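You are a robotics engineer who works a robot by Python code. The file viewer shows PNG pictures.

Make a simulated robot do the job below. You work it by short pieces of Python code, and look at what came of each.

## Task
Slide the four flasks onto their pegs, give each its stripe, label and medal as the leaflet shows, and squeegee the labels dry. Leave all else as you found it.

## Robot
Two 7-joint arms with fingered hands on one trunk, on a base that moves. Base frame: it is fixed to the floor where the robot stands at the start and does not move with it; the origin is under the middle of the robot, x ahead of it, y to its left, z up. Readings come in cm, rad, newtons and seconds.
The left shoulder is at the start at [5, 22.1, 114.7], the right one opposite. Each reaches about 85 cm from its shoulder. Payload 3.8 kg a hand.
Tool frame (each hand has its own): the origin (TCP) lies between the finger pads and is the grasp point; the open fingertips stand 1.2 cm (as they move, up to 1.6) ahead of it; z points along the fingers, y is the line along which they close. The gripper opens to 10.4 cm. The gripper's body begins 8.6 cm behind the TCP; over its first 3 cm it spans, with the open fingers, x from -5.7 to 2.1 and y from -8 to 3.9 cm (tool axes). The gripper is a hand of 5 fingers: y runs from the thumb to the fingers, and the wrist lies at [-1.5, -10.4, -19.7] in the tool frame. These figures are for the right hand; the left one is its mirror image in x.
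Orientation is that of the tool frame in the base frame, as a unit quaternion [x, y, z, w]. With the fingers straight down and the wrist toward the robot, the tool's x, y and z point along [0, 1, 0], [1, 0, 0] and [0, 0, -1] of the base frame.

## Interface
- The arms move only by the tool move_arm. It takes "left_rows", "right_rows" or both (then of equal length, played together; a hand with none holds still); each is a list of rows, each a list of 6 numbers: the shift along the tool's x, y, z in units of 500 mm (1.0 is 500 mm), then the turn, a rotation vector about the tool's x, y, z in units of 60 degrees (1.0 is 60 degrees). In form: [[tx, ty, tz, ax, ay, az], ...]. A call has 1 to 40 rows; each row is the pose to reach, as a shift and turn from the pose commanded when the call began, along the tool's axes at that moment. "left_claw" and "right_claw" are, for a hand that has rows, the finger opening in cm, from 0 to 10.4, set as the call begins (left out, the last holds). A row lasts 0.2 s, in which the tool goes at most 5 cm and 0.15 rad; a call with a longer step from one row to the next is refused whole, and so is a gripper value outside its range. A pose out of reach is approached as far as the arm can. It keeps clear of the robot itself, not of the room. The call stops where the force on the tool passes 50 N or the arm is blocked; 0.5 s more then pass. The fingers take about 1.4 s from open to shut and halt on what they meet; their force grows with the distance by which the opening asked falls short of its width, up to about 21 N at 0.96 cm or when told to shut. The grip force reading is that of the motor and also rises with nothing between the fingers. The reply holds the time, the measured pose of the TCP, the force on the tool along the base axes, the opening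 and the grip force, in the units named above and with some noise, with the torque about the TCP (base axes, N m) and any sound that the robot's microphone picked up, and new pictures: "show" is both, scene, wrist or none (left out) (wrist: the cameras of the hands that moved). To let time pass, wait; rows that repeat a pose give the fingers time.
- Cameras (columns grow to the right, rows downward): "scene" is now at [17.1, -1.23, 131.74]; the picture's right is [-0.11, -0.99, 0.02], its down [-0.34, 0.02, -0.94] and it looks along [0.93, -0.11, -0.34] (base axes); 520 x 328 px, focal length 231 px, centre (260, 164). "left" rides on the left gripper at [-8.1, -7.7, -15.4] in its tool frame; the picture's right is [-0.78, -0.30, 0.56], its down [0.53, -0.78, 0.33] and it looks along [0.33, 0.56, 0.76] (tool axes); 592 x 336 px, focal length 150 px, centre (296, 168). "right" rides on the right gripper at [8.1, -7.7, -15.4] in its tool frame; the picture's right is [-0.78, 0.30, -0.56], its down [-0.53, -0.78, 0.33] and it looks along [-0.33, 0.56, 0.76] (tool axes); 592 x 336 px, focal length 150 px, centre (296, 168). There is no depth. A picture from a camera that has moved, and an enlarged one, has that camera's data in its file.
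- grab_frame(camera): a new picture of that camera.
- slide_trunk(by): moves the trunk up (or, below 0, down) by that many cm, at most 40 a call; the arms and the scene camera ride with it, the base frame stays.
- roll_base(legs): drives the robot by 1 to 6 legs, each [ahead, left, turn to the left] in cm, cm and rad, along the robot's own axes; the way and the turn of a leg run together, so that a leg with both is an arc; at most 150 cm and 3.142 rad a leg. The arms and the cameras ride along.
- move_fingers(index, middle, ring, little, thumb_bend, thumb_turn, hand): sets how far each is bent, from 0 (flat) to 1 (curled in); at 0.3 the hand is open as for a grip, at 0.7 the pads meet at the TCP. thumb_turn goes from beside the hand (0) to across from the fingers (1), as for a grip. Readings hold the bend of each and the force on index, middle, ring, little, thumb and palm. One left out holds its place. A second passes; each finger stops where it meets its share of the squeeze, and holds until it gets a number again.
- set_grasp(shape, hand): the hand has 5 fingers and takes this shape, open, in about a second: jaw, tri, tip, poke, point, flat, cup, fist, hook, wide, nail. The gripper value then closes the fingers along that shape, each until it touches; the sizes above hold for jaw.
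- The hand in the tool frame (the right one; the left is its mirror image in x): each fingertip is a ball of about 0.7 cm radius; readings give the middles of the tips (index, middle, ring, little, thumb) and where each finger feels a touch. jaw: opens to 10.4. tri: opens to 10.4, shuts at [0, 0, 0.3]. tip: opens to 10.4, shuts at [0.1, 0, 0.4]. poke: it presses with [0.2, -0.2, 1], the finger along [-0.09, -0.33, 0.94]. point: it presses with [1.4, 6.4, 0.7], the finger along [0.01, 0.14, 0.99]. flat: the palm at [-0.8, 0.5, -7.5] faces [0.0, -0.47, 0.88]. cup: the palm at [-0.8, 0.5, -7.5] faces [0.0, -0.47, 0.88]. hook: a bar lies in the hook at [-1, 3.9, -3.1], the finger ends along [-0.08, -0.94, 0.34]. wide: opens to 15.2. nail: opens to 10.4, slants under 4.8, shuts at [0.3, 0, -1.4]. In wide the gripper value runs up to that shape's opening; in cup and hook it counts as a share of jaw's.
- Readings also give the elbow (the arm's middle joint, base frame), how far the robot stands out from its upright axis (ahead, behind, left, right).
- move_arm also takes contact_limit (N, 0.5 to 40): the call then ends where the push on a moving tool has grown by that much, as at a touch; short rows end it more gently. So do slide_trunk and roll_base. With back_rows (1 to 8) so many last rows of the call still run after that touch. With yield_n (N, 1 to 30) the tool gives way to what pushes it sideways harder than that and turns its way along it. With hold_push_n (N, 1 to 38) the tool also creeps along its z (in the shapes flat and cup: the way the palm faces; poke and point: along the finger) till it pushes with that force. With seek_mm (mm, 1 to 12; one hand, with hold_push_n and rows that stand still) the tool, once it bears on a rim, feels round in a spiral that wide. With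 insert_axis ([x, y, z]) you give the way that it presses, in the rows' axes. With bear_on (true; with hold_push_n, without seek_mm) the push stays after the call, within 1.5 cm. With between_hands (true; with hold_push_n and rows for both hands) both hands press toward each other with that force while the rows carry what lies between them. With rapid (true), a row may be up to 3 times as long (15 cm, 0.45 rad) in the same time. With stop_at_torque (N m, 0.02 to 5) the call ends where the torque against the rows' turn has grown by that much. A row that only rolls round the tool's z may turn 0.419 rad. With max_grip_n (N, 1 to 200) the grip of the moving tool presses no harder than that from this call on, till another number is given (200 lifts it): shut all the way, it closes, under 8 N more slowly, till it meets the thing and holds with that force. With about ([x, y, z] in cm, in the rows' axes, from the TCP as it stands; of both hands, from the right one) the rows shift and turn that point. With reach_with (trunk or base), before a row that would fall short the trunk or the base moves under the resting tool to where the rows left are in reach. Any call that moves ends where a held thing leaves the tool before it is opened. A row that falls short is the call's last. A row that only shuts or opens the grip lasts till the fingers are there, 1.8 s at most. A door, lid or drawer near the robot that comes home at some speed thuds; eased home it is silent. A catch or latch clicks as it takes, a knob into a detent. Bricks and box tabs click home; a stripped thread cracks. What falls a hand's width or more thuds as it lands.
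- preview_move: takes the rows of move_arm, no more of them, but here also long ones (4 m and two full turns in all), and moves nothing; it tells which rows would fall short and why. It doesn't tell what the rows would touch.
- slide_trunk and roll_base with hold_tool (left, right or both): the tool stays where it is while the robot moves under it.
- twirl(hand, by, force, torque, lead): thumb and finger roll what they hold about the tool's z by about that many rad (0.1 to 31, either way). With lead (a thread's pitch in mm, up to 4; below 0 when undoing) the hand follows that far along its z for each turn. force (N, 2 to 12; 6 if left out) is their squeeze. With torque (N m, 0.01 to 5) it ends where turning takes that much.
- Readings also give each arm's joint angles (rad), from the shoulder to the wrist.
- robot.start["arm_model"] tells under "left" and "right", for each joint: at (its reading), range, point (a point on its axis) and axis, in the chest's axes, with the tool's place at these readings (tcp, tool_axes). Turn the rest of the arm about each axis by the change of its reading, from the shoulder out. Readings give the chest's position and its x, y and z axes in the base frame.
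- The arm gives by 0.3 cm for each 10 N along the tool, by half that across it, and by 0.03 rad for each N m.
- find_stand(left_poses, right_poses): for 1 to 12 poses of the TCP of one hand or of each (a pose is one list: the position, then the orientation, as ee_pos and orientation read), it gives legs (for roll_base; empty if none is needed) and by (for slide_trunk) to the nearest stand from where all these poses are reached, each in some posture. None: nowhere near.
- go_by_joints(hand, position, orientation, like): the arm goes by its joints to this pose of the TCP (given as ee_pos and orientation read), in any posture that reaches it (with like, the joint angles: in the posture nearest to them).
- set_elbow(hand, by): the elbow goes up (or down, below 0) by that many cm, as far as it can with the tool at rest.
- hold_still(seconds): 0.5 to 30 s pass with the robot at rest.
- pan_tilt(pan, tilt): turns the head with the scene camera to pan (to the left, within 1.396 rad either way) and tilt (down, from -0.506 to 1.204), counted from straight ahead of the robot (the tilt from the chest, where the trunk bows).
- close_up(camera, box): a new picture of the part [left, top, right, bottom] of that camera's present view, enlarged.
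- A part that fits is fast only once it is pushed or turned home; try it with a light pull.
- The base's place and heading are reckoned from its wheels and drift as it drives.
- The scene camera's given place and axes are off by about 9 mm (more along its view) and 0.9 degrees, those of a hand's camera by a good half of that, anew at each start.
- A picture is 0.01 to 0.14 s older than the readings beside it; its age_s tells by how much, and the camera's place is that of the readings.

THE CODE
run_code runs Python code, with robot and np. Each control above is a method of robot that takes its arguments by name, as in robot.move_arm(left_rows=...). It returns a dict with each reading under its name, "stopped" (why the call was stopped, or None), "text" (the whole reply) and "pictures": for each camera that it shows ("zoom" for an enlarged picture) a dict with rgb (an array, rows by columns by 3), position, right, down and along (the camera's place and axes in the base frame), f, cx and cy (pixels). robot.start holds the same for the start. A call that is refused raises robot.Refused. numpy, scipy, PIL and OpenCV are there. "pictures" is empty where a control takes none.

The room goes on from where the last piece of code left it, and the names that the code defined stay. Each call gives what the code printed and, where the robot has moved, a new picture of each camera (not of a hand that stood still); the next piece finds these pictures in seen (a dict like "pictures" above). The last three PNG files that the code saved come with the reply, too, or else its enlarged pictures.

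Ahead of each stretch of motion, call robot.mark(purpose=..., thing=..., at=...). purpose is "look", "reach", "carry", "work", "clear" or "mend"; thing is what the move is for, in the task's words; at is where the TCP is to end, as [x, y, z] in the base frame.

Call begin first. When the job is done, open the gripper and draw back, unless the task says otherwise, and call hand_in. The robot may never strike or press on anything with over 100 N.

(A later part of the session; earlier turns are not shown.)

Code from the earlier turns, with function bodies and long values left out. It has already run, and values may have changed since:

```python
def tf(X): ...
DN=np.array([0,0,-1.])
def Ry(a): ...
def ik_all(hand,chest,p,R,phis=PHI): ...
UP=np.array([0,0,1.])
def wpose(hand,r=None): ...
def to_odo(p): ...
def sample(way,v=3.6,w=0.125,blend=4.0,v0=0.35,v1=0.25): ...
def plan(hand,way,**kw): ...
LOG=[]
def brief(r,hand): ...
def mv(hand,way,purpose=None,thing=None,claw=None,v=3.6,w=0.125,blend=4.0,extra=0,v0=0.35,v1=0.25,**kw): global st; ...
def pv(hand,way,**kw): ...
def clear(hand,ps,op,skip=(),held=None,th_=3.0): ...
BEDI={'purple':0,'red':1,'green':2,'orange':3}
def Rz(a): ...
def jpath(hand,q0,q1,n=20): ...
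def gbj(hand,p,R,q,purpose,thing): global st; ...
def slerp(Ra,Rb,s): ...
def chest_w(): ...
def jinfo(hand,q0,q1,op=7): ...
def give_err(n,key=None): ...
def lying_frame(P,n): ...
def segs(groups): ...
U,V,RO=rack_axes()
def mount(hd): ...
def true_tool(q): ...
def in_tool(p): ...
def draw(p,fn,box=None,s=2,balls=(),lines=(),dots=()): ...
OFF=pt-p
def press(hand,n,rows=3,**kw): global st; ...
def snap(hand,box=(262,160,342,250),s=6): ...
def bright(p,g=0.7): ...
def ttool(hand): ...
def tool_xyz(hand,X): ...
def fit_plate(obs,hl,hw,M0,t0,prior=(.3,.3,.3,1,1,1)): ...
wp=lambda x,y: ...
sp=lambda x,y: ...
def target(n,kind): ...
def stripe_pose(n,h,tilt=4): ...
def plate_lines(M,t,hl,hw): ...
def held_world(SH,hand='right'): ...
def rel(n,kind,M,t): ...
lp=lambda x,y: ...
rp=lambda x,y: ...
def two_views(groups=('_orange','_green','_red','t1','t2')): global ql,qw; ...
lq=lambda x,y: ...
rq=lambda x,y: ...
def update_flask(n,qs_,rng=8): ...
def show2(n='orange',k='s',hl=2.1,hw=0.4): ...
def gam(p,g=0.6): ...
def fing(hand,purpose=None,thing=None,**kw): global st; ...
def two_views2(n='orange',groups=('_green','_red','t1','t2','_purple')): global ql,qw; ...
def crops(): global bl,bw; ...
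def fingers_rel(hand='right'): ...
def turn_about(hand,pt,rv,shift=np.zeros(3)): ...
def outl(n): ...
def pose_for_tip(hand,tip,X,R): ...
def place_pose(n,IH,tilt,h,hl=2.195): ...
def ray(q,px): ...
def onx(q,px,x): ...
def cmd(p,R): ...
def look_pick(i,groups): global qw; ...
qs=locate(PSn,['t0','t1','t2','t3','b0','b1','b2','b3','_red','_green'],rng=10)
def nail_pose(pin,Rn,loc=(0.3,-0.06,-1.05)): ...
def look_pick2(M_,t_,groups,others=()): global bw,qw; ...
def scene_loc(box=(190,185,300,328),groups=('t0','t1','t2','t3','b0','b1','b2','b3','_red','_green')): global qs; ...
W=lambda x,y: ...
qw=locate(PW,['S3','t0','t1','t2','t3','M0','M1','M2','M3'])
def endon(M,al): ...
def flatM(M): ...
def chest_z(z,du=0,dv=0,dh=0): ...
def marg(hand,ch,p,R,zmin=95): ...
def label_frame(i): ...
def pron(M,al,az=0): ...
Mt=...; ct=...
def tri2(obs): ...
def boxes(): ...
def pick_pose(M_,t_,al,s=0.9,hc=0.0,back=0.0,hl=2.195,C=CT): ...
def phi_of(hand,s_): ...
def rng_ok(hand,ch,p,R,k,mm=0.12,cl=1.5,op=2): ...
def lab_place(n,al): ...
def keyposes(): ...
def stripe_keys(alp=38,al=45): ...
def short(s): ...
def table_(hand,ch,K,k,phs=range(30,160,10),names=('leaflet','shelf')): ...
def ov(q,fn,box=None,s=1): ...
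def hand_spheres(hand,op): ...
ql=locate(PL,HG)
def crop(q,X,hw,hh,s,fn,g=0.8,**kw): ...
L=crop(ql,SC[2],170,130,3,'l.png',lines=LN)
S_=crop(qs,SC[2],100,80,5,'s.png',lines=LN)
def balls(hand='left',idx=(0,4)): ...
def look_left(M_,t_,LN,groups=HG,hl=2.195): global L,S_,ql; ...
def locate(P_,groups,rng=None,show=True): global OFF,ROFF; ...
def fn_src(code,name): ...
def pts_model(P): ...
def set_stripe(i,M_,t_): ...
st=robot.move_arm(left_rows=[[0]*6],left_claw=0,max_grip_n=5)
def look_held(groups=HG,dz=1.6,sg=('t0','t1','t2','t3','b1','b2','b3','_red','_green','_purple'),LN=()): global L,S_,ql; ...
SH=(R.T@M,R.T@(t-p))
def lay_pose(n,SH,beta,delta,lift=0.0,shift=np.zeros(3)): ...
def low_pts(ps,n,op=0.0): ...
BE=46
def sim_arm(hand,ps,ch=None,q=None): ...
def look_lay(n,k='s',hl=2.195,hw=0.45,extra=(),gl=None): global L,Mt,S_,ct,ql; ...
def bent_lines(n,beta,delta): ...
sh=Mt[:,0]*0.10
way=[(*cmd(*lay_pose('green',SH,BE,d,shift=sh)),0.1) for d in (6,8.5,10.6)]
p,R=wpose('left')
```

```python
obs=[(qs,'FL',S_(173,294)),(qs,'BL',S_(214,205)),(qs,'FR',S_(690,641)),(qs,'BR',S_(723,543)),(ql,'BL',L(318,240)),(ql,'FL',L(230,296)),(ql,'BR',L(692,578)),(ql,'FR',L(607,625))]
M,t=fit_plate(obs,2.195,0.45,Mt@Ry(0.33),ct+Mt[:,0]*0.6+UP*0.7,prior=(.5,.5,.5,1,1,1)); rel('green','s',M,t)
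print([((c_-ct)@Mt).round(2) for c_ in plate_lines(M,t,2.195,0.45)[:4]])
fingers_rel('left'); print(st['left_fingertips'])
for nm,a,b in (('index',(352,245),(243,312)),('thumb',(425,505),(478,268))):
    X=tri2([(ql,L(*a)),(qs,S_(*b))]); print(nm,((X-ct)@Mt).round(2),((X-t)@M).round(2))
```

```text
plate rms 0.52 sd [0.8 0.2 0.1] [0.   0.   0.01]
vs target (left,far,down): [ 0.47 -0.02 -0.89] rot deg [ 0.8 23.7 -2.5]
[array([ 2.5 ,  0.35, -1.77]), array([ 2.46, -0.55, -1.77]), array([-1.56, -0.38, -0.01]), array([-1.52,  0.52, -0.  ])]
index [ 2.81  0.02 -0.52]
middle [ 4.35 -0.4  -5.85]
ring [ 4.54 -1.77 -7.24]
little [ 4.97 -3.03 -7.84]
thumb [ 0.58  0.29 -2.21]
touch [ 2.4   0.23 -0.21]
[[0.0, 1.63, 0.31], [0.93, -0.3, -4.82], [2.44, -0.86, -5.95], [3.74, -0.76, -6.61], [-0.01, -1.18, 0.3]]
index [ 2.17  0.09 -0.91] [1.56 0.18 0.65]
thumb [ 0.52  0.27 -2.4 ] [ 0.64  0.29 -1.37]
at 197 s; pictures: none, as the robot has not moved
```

```python
robot.mark(purpose='mend',thing='stripe',at=st['left_ee_pos'])
st=robot.move_arm(left_rows=[[0]*6],left_claw=0,max_grip_n=5); LOG.append(st); brief(st,'left')
robot.mark(purpose='reach',thing='stripe',at=st['right_ee_pos'])
st=robot.set_grasp(shape='poke',hand='right'); brief(st,'right'); print(st['right_fingertips'])
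look_lay('green')
PWp=snap('right',(230,120,380,270),6); draw(gam(PWp,0.7),'w.png',None,1)
```

```text
t=198.3 stop=None left rk=[-14.34  -3.19   6.33] F=[0.7, -0.4, 0.6] T=[0.01, 0.02, 0.03] w=0.13 gf=5.2 ff=[2.2, 0.0, 0.0, 0.1, 3.1, 0.1] el=[ 40.  14. 113.] q=[1.768, 0.997, -1.424, 2.201, 1.775, -1.728, 2.826]
   | left_mean force: [0.17, -0.08, -0.15]
   | left_touch: [[-0.08, 0.07, 0.37], -, -, -, [-0.1, -0.01, 0.25]]
   | right_mean force: [0.08, 0.02, -0.08]
   | left joints allow a turn about the tool's z of: [0.873, -1.047]
t=199.9 stop=None right rk=[ -0.38 -47.22  13.  ] F=[-0.6, 0.1, 0.2] T=[-0.01, -0.04, 0.02] w=0.01 gf=0.1 ff=[0.1, 0.0, 0.0, 0.1, 0.0, 0.0] el=[ 35. -77. 101.] q=[0.887, 0.995, -0.211, 2.016, 0.983, -1.703, 0.501]
   | left_touch: [[-0.08, 0.07, 0.29], -, -, -, [-0.05, 0.08, 0.34]]
[[0.14, 0.28, 0.39], [-0.91, -0.33, -4.23], [-2.56, -0.75, -5.0], [-3.89, -0.99, -5.64], [0.94, 0.01, -3.86]]
locate 166 rms 0.34 true [-14.28  -3.04   6.12] off [ 0.07  0.14 -0.21] [ 0.    -0.001 -0.002]
at 200 s; pictures: scene, right, left, l.png, s.png, w.png
```

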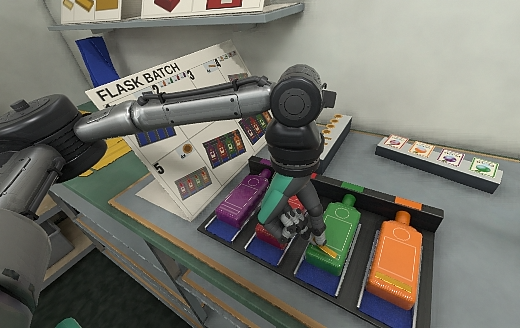

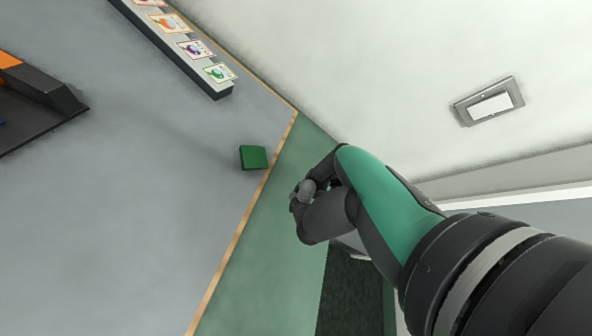

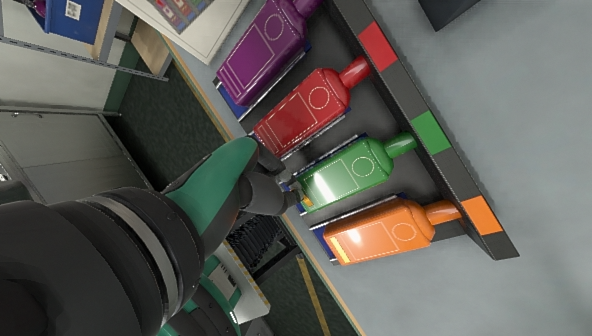

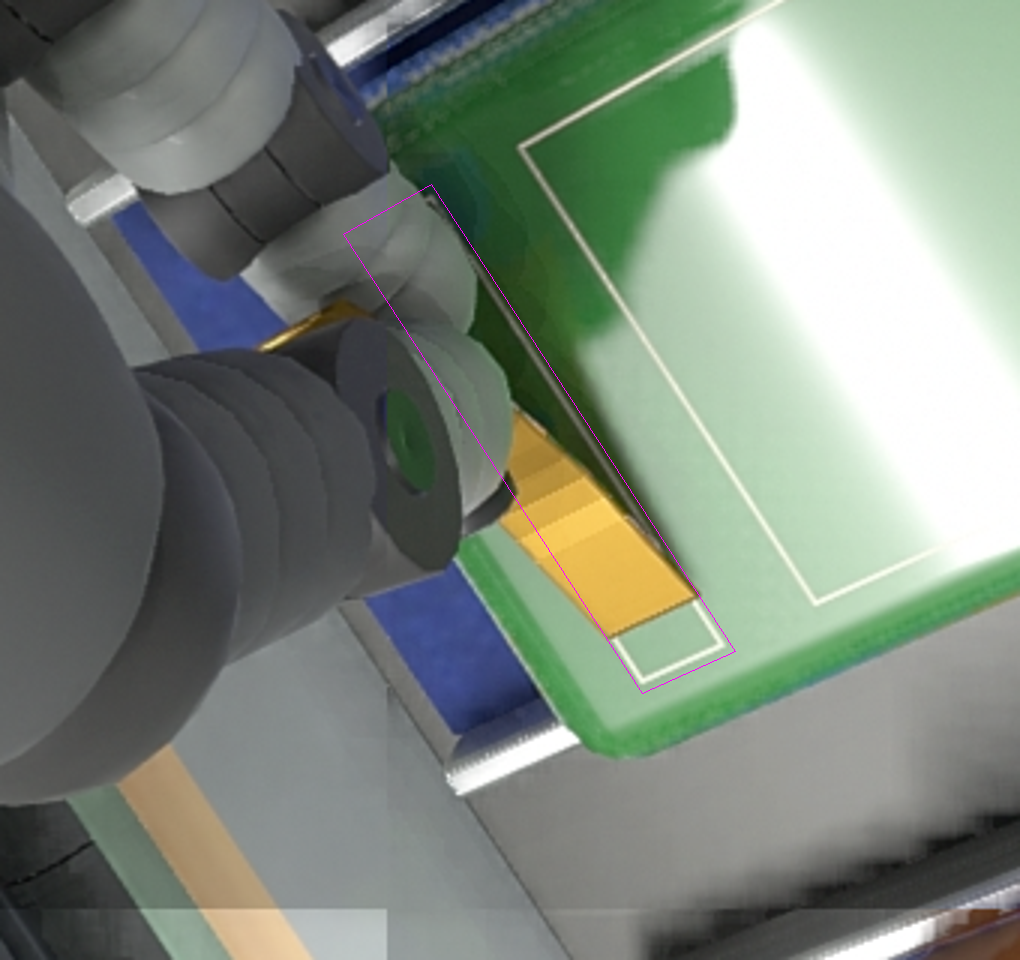

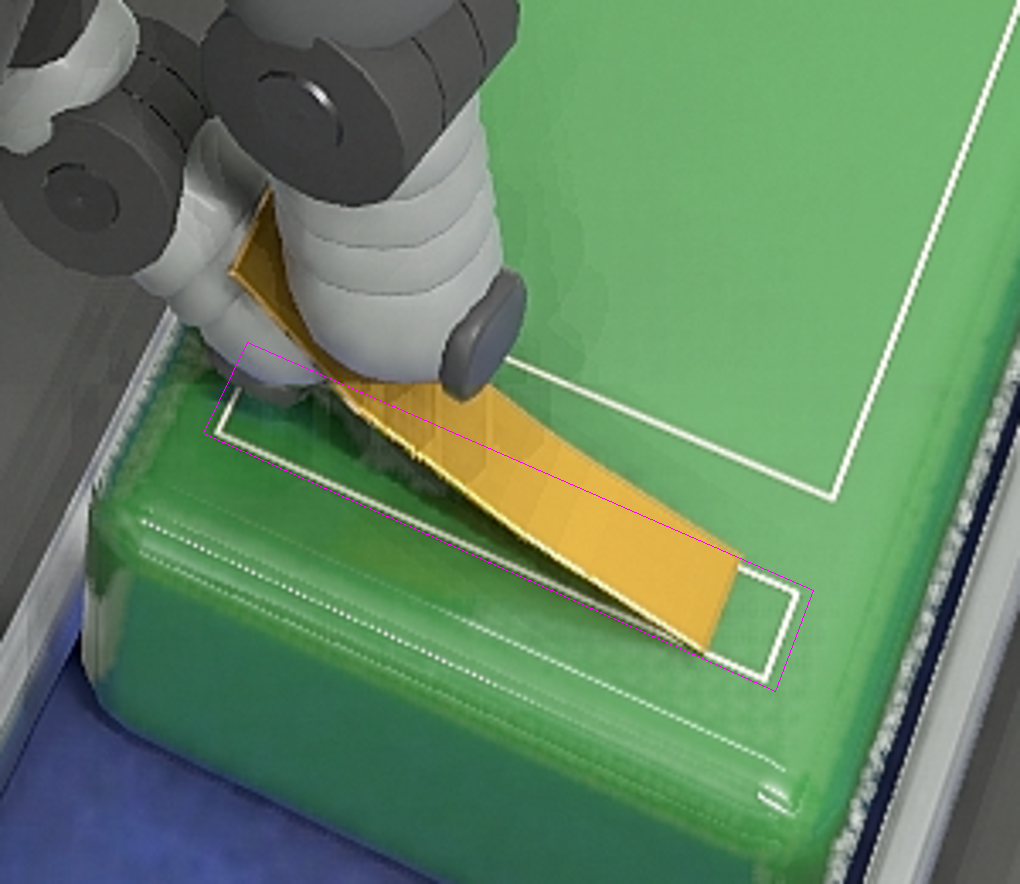

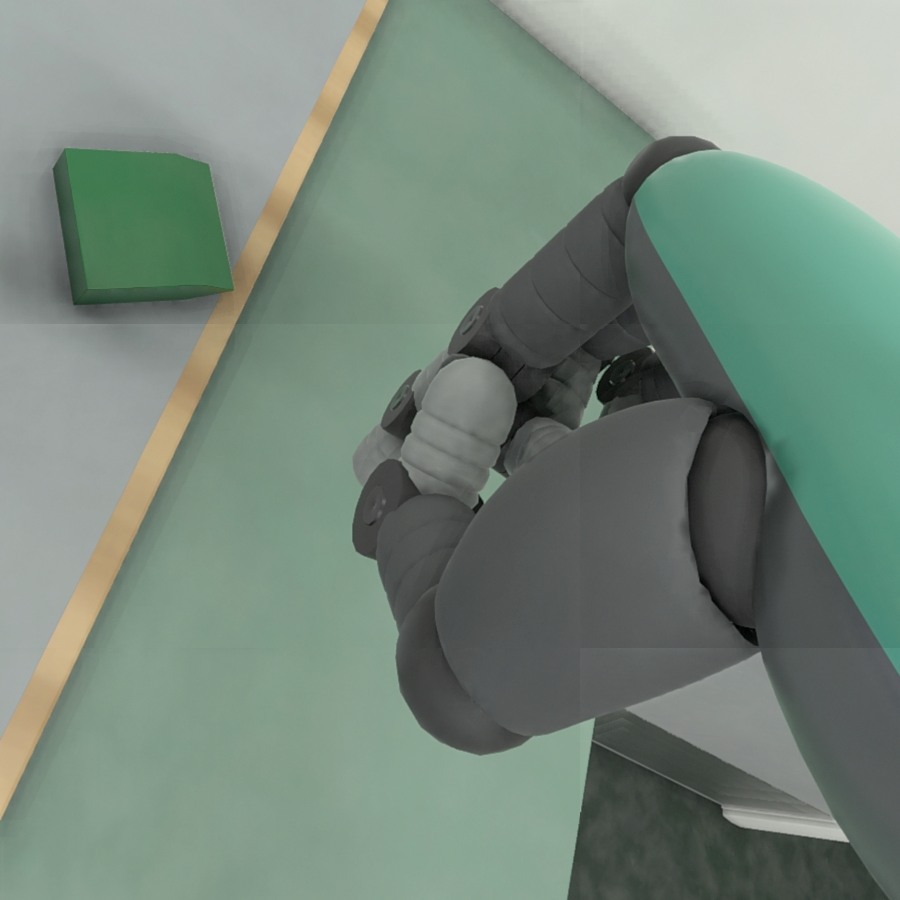

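```python
OFFS={'left':(OFF.copy(),ROFF.copy()),'right':(np.zeros(3),np.eye(3))}
def use(hand):
    global OFF,ROFF
    OFF,ROFF=OFFS[hand]
_locate=locate
def locate(P_,groups,rng=None,show=True):
    q=_locate(P_,groups,rng,show)
    if q['cam']!='scene': OFFS[q['cam']]=(OFF.copy(),ROFF.copy())
    return q
def ttool(hand): p,R=wpose(hand); o,r=OFFS[hand]; return p+o,r@R
def cmdh(hand,p,R): o,r=OFFS[hand]; return p-o,r.T@R
def mv2(wl,wr,purpose,thing,at='right',kl={},kr={},lead=0,**kw):
    global st
    pl,rl=plan('left',wl,**kl); pr,rr=plan('right',wr,**kr)
    if lead>0: rr=[[0.0]*6]*lead+rr
    if lead<0: rl=[[0.0]*6]*(-lead)+rl
    n=max(len(rl),len(rr)); rl+=[rl[-1]]*(n-len(rl)); rr+=[rr[-1]]*(n-len(rr)); assert n<=40,n
    robot.mark(purpose=purpose,thing=thing,at=[float(x) for x in to_odo((pr if at=='right' else pl)[-1][0]).round(1)])
    st=robot.move_arm(left_rows=rl,right_rows=rr,**kw); LOG.append(st); brief(st,'left'); brief(st,'right')
PT=np.array([0.14,0.28,0.39])
def poke_pose(X,h,M_,al=52,az=12):
    """ball bottom h above X; hand comes from the -x side of M_, turned az about the vertical"""
    Mq=Rz(np.radians(-az))@np.stack([-M_[:,0],-M_[:,1],M_[:,2]],1); R=pron(Mq,al); return X+UP*(h+0.7)-R@PT,R
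def hh(pl,pr,opl=0,opr=0):
    A=hand_spheres('left',opl); Bq=hand_spheres('right',opr); Bq=np.array([b for b in Bq if not (abs(b[0]-0.1)<0.01 and b[1]<0)]+[(1,-2.3,-3.5,1.0)]); Bq[0,:3]=PT; Bq[1,1]=1.35; Bq[2,1]=2.4
    XA=pl[0]+A[:,:3]@pl[1].T; XB=pr[0]+Bq[:,:3]@pr[1].T; d=np.linalg.norm(XA[:,None]-XB[None],axis=2)-A[:,3][:,None]-Bq[:,3][None]; i,j=np.unravel_index(d.argmin(),d.shape); return round(float(d[i,j]),2),A[i,:3].round(1).tolist(),Bq[j,:3].round(1).tolist()
Mt,ct=target('green','s'); X=ct-Mt[:,0]*1.6
pk_,Rk_=poke_pose(X,1.0,Mt); print('z',tf(Rk_[:,2]).round(2),'y',tf(Rk_[:,1]).round(2))
table_('right',chest_w(),{n:poke_pose(target(n,'s')[1]-V*1.6,0,Mt) for n in ('green','red','purple')},0,range(0,120,15),names=('table','leaflet'))
pl,Rl=ttool('left'); plt=pl-Mt[:,0]*0.53+DN*0.15
print(hh((plt,Rl),poke_pose(X,0,Mt)),hh((plt,Rl),(pk_,Rk_)))
p,R=wpose('right')
wayr=[(pk_-V*8+UP*4,slerp(R,Rk_,0.9),4.0),(pk_,Rk_)]
ps=pv('right',wayr,v=3.6); clear('right',ps,0.0); qs_=sim_arm('right',ps)
```

```text
z [ 0.13  0.6  -0.79] y [0.17 0.77 0.62]
                0          15          30          45          60          75          90         105
green  0.25j4   1  0.25j4   1  0.25j4   1  0.25j4   1  0.25j4   1  0.25j4   5  0.25j4  10  0.25j4  10
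red    0.22j2   1  0.42j2   0  0.42j4  -1  0.42j4  -4  0.42j4  -2  0.42j4   4  0.42j4  10  0.42j4  10
purple 0.07j2   2  0.23j2  -0  0.37j2  -3  0.48j2  -5  0.57j2  -1  0.62j2   4  0.62j2  10  0.59j2  10
(0.61, [-0.1, -1.9, -1.8], [-1.0, 3.1, -3.0]) (0.54, [-0.1, -0.7, 0.3], [0.1, 0.3, 0.4])
16 rows: every row is in reach
clearance {'orange': (1.8, 14, [0.1, -1.9, -1.8]), 'green': (0.4, 15, [0.1, -0.7, 0.3]), 'beds': (2.9, 15, [0.1, -0.7, 0.3])}
end q [ 0.49  0.45 -0.58  2.27  1.18 -0.96 -0.42] min margins [1.58 0.85 1.98 0.05 1.61 0.34 2.51] err 0.0
arm clearance {'table': (0.7, 15, 3)}
at 200 s; pictures: scene
```

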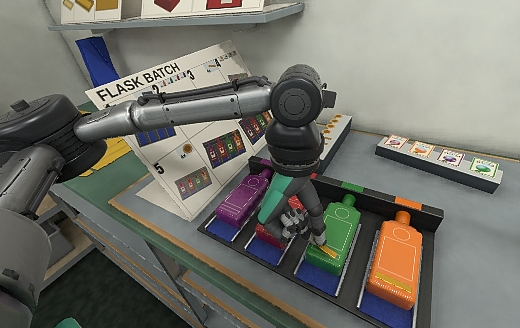

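```python
ch=chest_w(); q0=np.array(st['right_joint angles'])
pre=pk_-V*3+UP*3.5
Q,mg,el=ik_all('right',ch,pre,Rk_,np.radians([85.])); qpre=Q[0,0]; print(qpre.round(2),mg[0,0],tf(el[0]),jinfo('right',q0,qpre,0))
jp=jpath('right',q0,qpre,12); print([tuple(tf(p).round(0)) for p,R in jp]); print(min(hh((pl,Rl),x)[0] for x in jp))
ps=sample([(pre,Rk_),(pk_,Rk_)],v=1.0); sim_arm('right',ps,q=qpre); print(min(hh((plt,Rl),x)[0] for x in ps))
```

```text
[ 1.42  1.02 -1.4   2.33  1.59 -0.31 -0.22] 0.18431622915826873 [ 39.055 -76.626 106.154] (np.float64(6.3), np.float64(0.0), 3.9)
[(np.float64(68.0), np.float64(-63.0), np.float64(101.0)), (np.float64(69.0), np.float64(-59.0), np.float64(101.0)), (np.float64(69.0), np.float64(-54.0), np.float64(101.0)), (np.float64(69.0), np.float64(-50.0), np.float64(100.0)), (np.float64(68.0), np.float64(-45.0), np.float64(100.0)), (np.float64(66.0), np.float64(-41.0), np.float64(99.0)), (np.float64(65.0), np.float64(-38.0), np.float64(99.0)), (np.float64(63.0), np.float64(-34.0), np.float64(98.0)), (np.float64(60.0), np.float64(-32.0), np.float64(98.0)), (np.float64(58.0), np.float64(-29.0), np.float64(98.0)), (np.float64(56.0), np.float64(-27.0), np.float64(98.0)), (np.float64(54.0), np.float64(-26.0), np.float64(98.0))]
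4.07
end q [ 1.34  0.9  -1.43  2.27  1.28 -0.28 -0.03] min margins [1.55 1.3  1.13 0.19 1.3  1.71 2.8 ] err 0.0
arm clearance {}
0.54
at 200 s; pictures: none, as the robot has not moved
```

```python
gbj('right',pre,Rk_,qpre,'reach','stripe')
p,R=wpose('left')
mv2([(p-Mt[:,0]*0.53+DN*0.12,R)],[(pk_+UP*0.8-V*0.3,Rk_,0.5),(pk_-V*0.2,Rk_)],'reach','stripe',kl=dict(v=0.25),kr=dict(v=1.2))
def look3(n,k='s',hl=2.195,hw=0.45,extra=()):
    global qw,W
    look_lay(n,k,hl,hw,extra)
    PW=snap('right',(120,60,400,290),6); qw=locate(PW,['_'+m for m in BEDI]+['t0','t1','t2','t3','b1','b2'])
    W=crop(qw,ct+UP*0.7,170,150,3,'w.png',lines=[plate_lines(Mt,ct,hl,hw)])
    p,R=ttool('right'); print('right tip',((p+R@np.array(st['right_fingertips'][0])-ct)@Mt).round(2))
look3('green')
```

```text
t=202.2 stop=None right rk=[-14.51  -9.72   9.71] F=[-0.8, 0.4, -0.5] T=[0.02, 0.0, -0.02] w=0.01 gf=0.2 ff=[0.1, 0.1, 0.1, 0.0, 0.0, 0.1] el=[ 39. -76. 105.] q=[1.365, 1.014, -1.34, 2.328, 1.58, -0.337, -0.229]
   | left_touch: [[-0.07, 0.18, 0.21], -, -, -, [-0.11, 0.12, 0.29]]
t=203.7 stop=None left rk=[-14.34  -3.53   6.17] F=[0.0, 0.9, 0.2] T=[0.0, 0.02, -0.05] w=0.03 gf=4.9 ff=[3.3, 0.0, 0.0, 0.1, 3.8, 0.0] el=[ 41.  14. 112.] q=[1.761, 0.984, -1.429, 2.199, 1.768, -1.723, 2.836]
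   | left_touch: [[-0.05, 0.11, 0.33], -, -, -, [-0.17, 0.15, 0.37]]
   | left joints allow a turn about the tool's z of: [0.873, -0.175]
   | right joints allow a turn about the tool's z of: [0.0, 0.0]
t=203.7 stop=None right rk=[-14.39  -7.19   6.11] F=[-0.3, 1.1, -0.1] T=[0.01, 0.03, -0.03] w=0.01 gf=0.0 ff=[0.0, 0.0, 0.0, 0.0, 0.0, 0.0] el=[ 40. -74. 103.] q=[1.299, 0.908, -1.393, 2.271, 1.337, -0.302, -0.094]
   | left_touch: [[-0.05, 0.11, 0.33], -, -, -, [-0.17, 0.15, 0.37]]
   | left joints allow a turn about the tool's z of: [0.873, -0.175]
   | right joints allow a turn about the tool's z of: [0.0, 0.0]
locate 151 rms 0.28 true [-14.33  -3.45   6.02] off [ 0.01  0.08 -0.15] [-0.    -0.001 -0.002]
locate 62 rms 0.43 true [-14.4   -7.11   6.1 ] off [-0.    0.08 -0.01] [-0.    -0.001 -0.002]
right tip [-2.01 -0.06 -1.6 ]
at 204 s; pictures: scene, right, left, l.png, s.png, w.png
```

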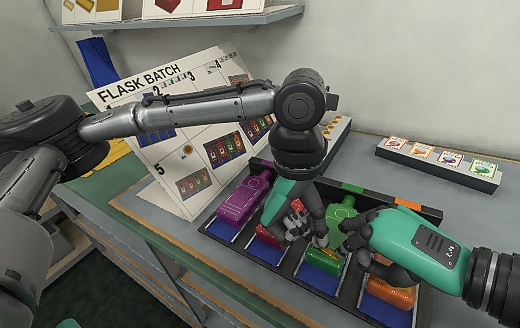

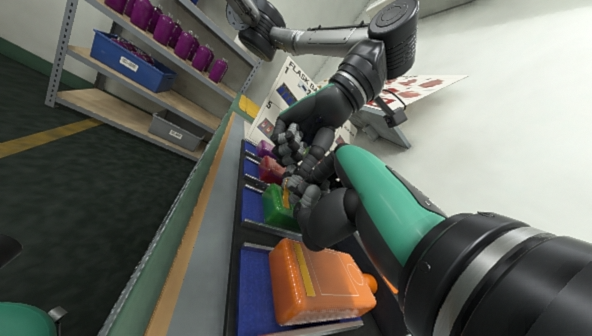

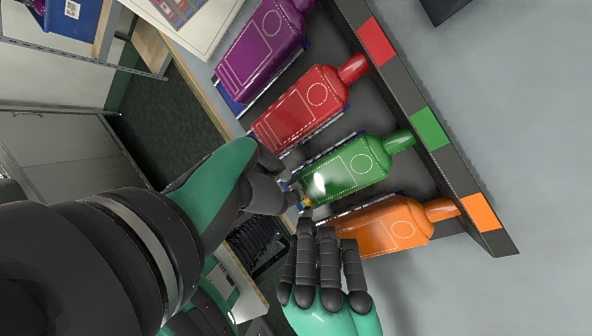

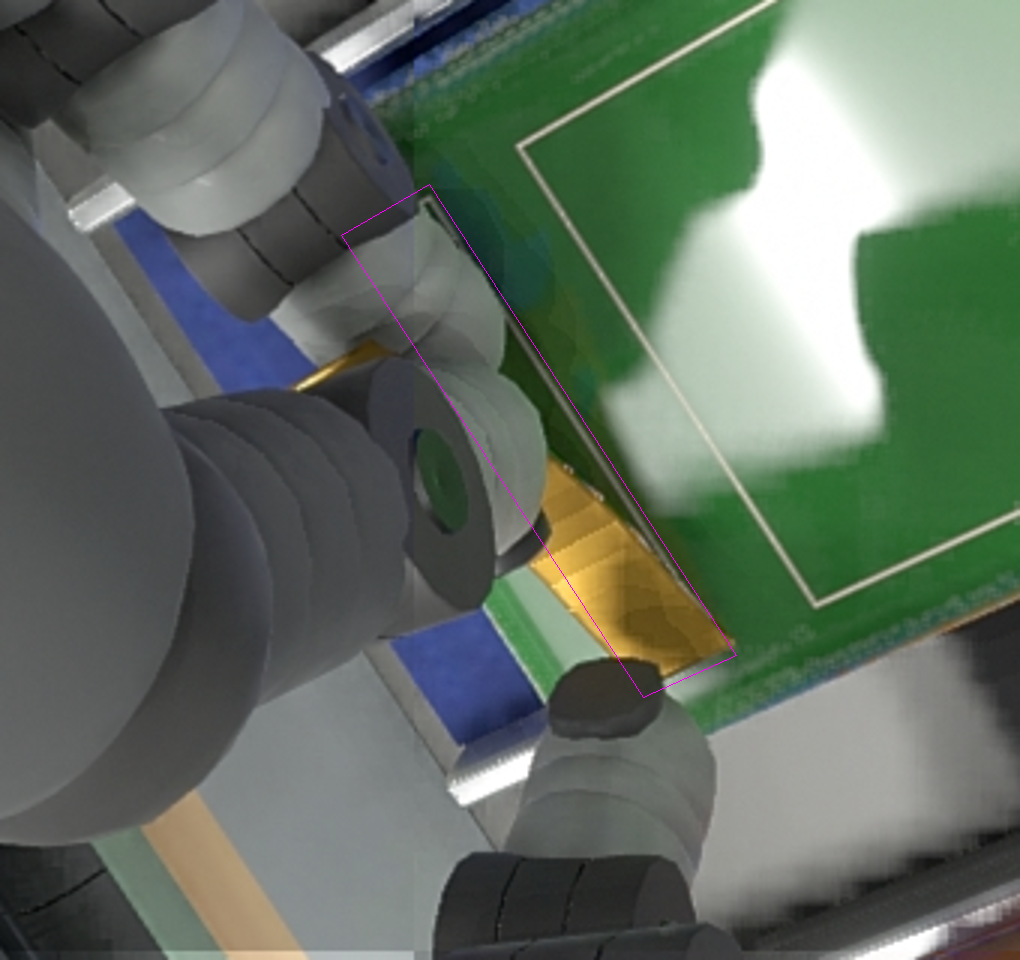

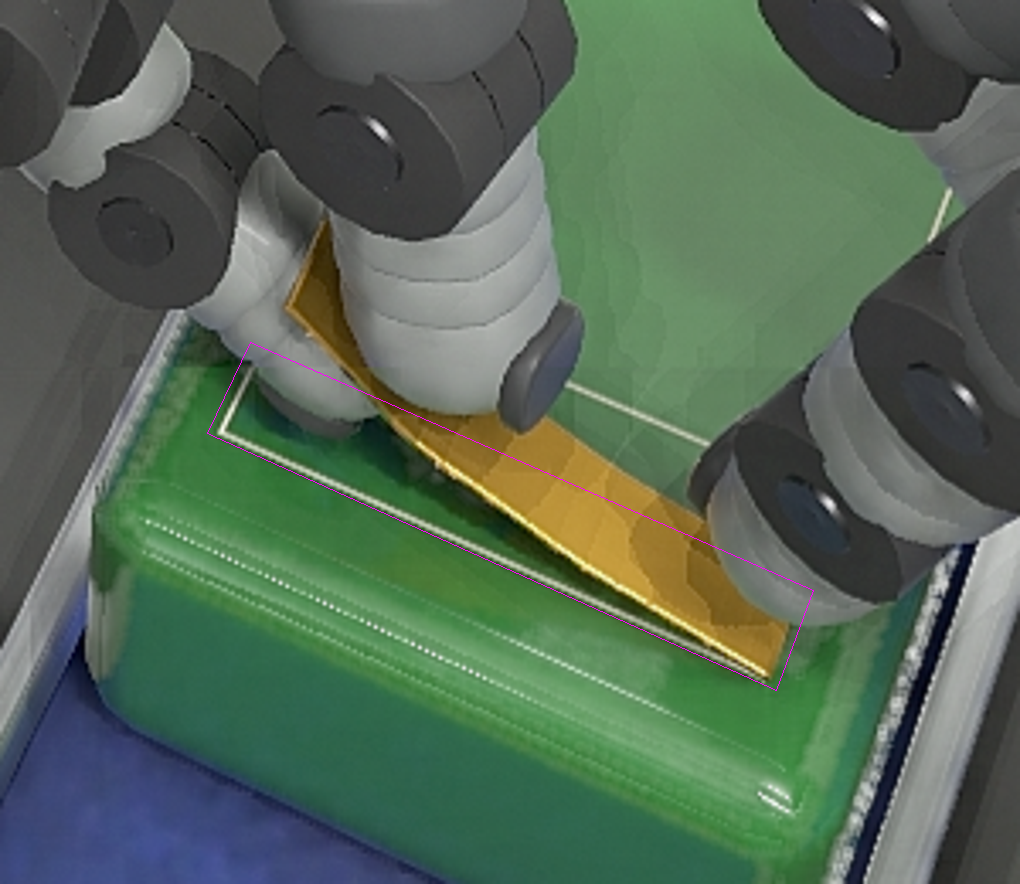

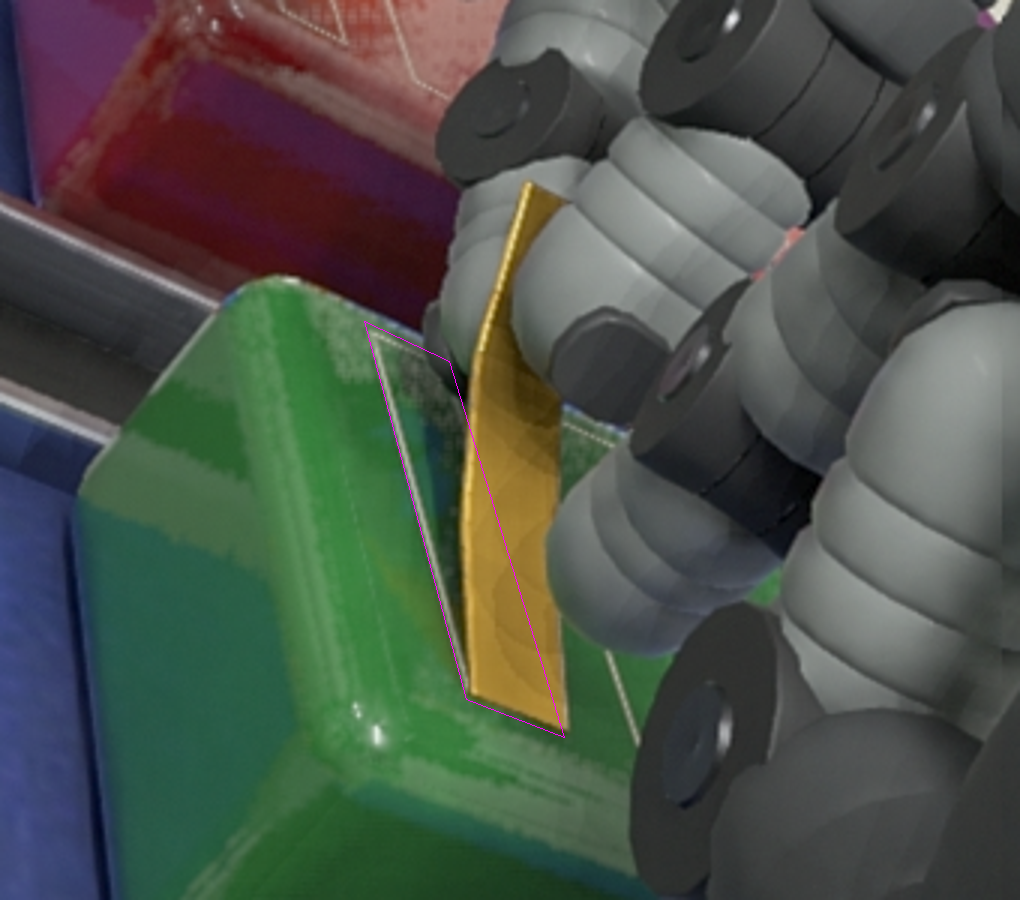

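```python
tgt=cmdh('right',*poke_pose(ct-Mt[:,0]*1.6+Mt[:,1]*0.03,0.1,Mt))
mv('right',[(tgt[0]+UP*0.45,tgt[1],0.2),tgt],'work','stripe',v=0.5)
press('right',4,rows=2)
look3('green')
```

```text
t=204.7 stop=None right rk=[-14.3   -6.86   5.37] F=[-0.7, -0.1, -0.5] T=[0.0, -0.01, 0.0] w=0.01 gf=0.0 ff=[0.0, 0.1, 0.0, 0.0, 0.0, 0.0] el=[ 41. -74. 103.] q=[1.267, 0.895, -1.389, 2.265, 1.26, -0.293, -0.052]
   | left_touch: [[-0.06, 0.06, 0.16], -, -, -, [-0.18, 0.1, 0.27]]
   | right joints allow a turn about the tool's z of: [0.0, 0.0]
   rows 4 err [0.12 0.06 0.07] [ 0.004 -0.004 -0.007]
t=205.4 stop=None right rk=[-14.42  -6.9    5.11] F=[0.5, 0.5, 2.3] T=[0.0, 0.03, 0.02] w=0.01 gf=0.1 ff=[2.0, 0.0, 0.1, 0.0, 0.0, 0.0] el=[ 41. -74. 102.] q=[1.258, 0.892, -1.393, 2.262, 1.251, -0.288, -0.054]
   | left_mean force: [0.12, -0.03, 0.11]
   | left_touch: [[-0.15, 0.09, 0.37], -, -, -, [-0.24, 0.1, 0.3]]
   | right_mean force: [0.06, -0.16, 1.13]
   | right_touch: [[0.2, -0.25, 0.79], -, -, -, -]
   | right joints allow a turn about the tool's z of: [0.0, 0.0]
[0.23, 0.16, 0.3] [0.63, -0.27, -4.11]
locate 150 rms 0.33 true [-14.34  -3.46   6.02] off [ 0.01  0.08 -0.15] [ 0.    -0.001 -0.002]
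locate 57 rms 0.37 true [-14.4   -6.72   5.09] off [ 0.02  0.18 -0.02] [-0.001 -0.002 -0.002]
right tip [-1.61 -0.06 -0.6 ]
at 205 s; pictures: scene, right, l.png, s.png, w.png
```

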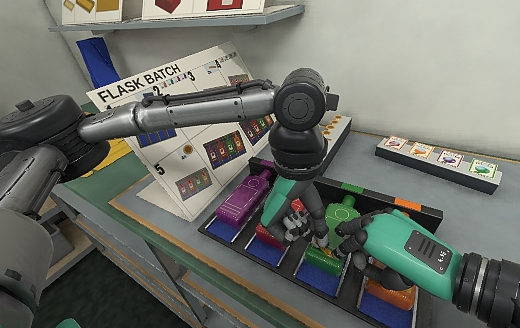

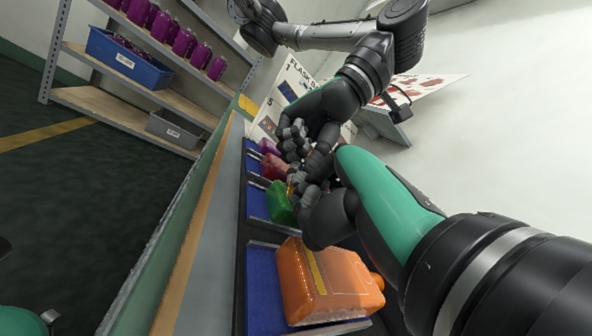

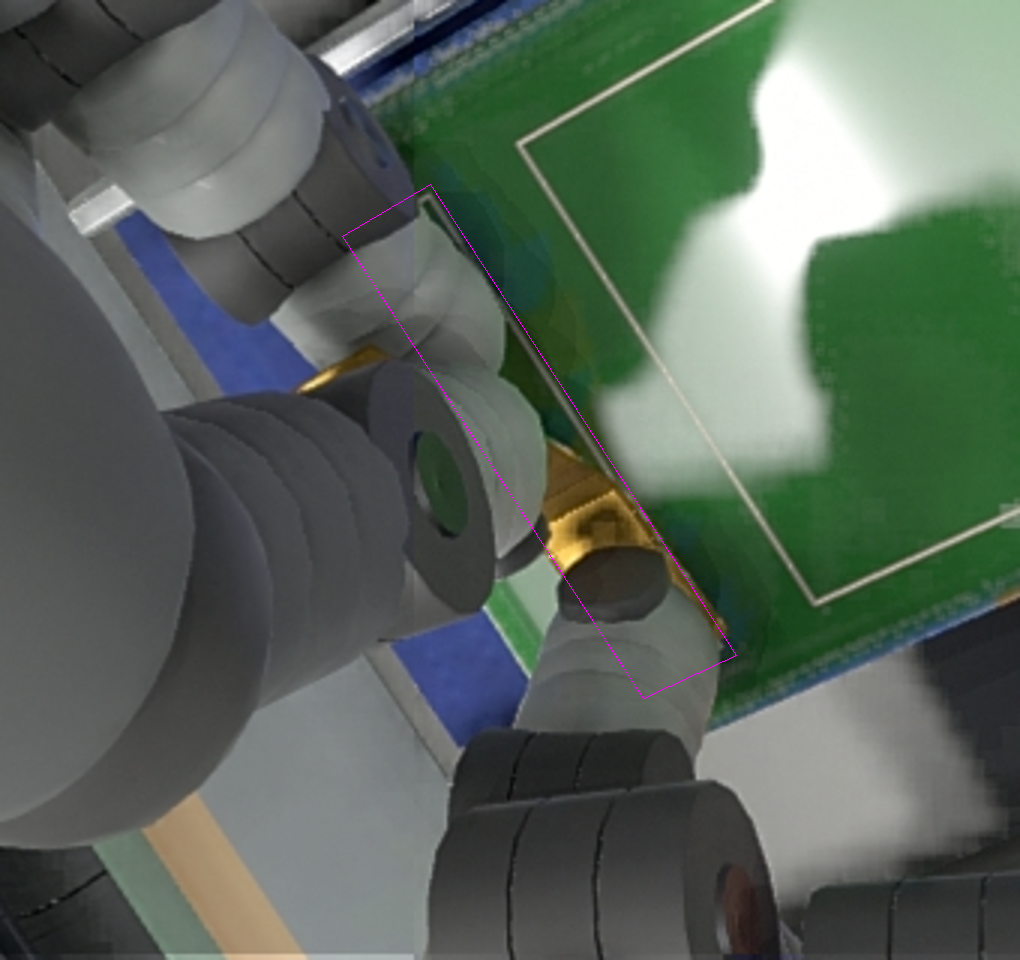

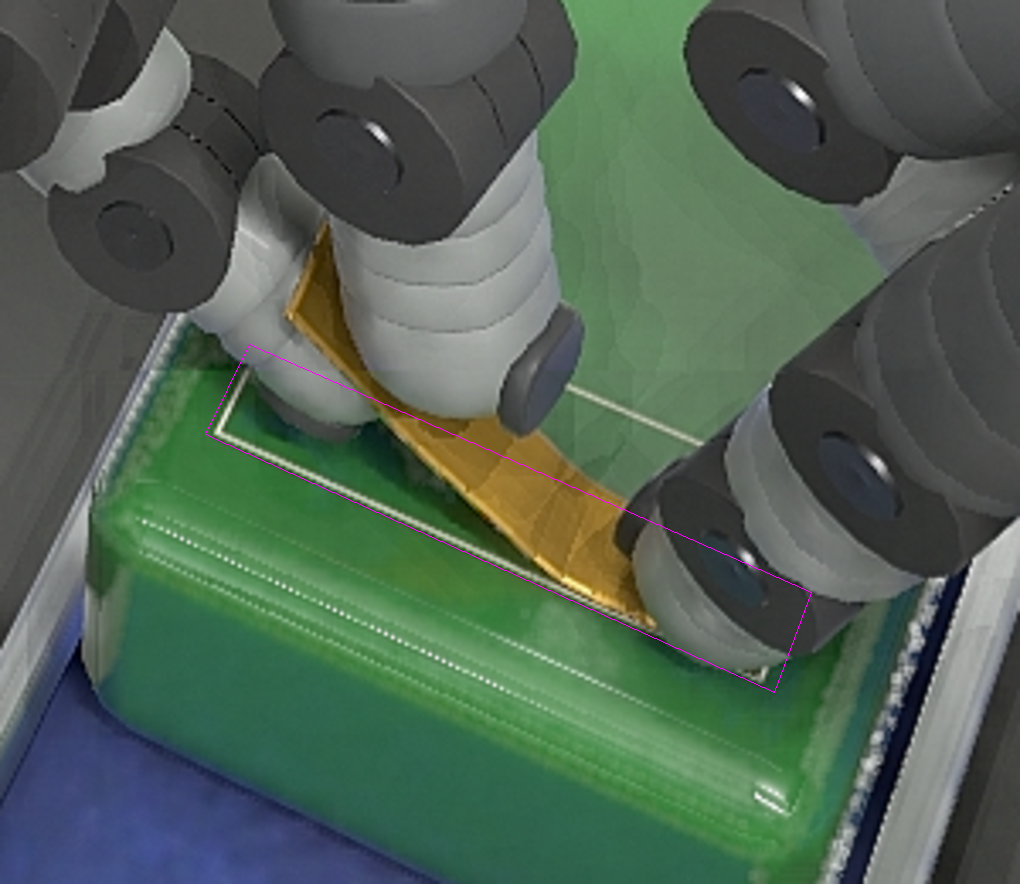

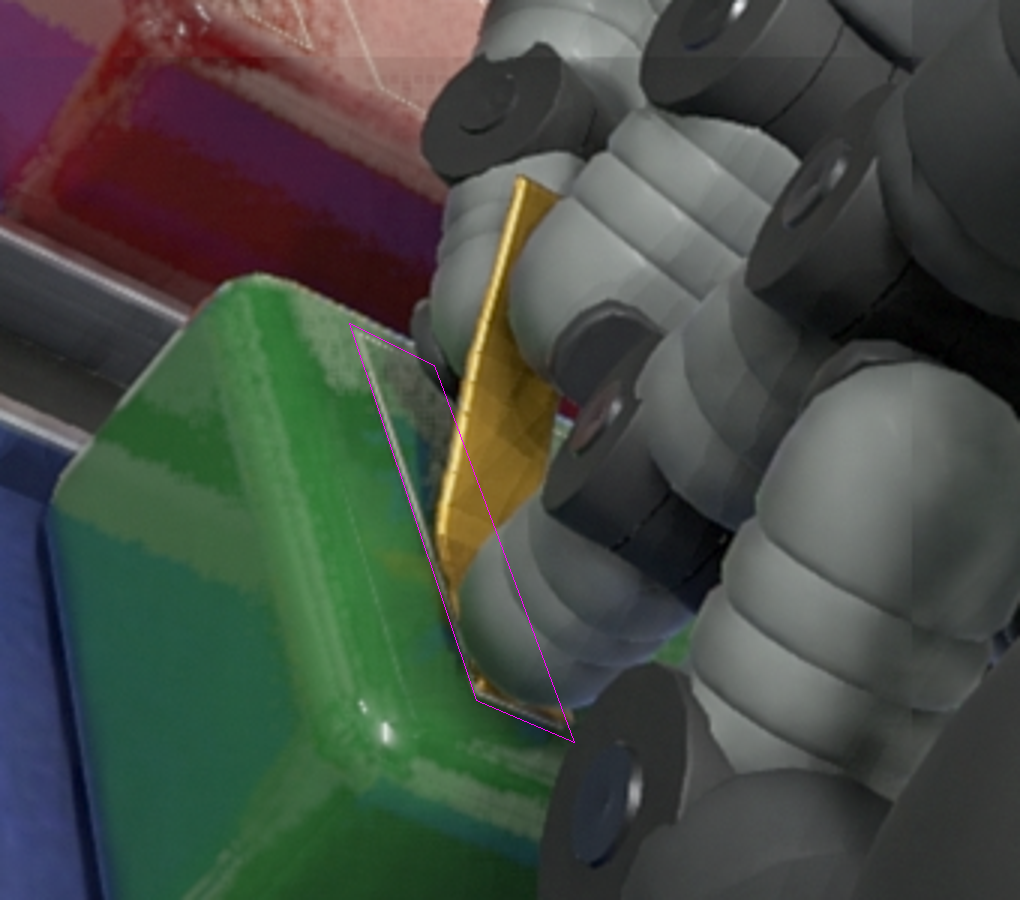

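```python
p,R=wpose('left')
mv('left',[(p+UP*0.35+Mt[:,0]*0.5,R,0.2),(p+UP*0.5+Mt[:,0]*2.2,R,0.8),(p+UP*2.0+Mt[:,0]*4.0,R)],'clear','stripe',claw=0.6,v=0.8,v0=0.6)
look3('green'); print(st['right_finger forces'])
```

```text
t=207.5 stop=None left rk=[-14.21   0.23   8.26] F=[-0.9, 0.5, -0.3] T=[-0.03, -0.01, 0.02] w=0.52 gf=0.0 ff=[0.9, 0.0, 0.0, 0.1, 0.0, 0.0] el=[ 38.  16. 112.] q=[1.78, 1.103, -1.384, 2.203, 1.81, -1.777, 2.731]
   | left_touch: [[-0.09, 0.49, 0.31], -, -, -, -]
   | right_touch: [[0.23, -0.22, 0.71], -, -, -, -]
   | left joints allow a turn about the tool's z of: [0.873, -0.349]
   rows 8 err [ 0.12 -0.22  0.09] [ 0. -0. -0.]
locate 173 rms 0.48 true [-14.21   0.47   8.04] off [-0.    0.24 -0.22] [ 0.    -0.001 -0.002]
locate 74 rms 0.46 true [-14.39  -6.74   5.03] off [0.02 0.1  0.01] [-0.001 -0.001 -0.003]
right tip [-1.71 -0.15 -0.47]
[1.3, 0.1, 0.0, 0.0, 0.0, 0.1]
at 207 s; pictures: scene, left, l.png, s.png, w.png
```

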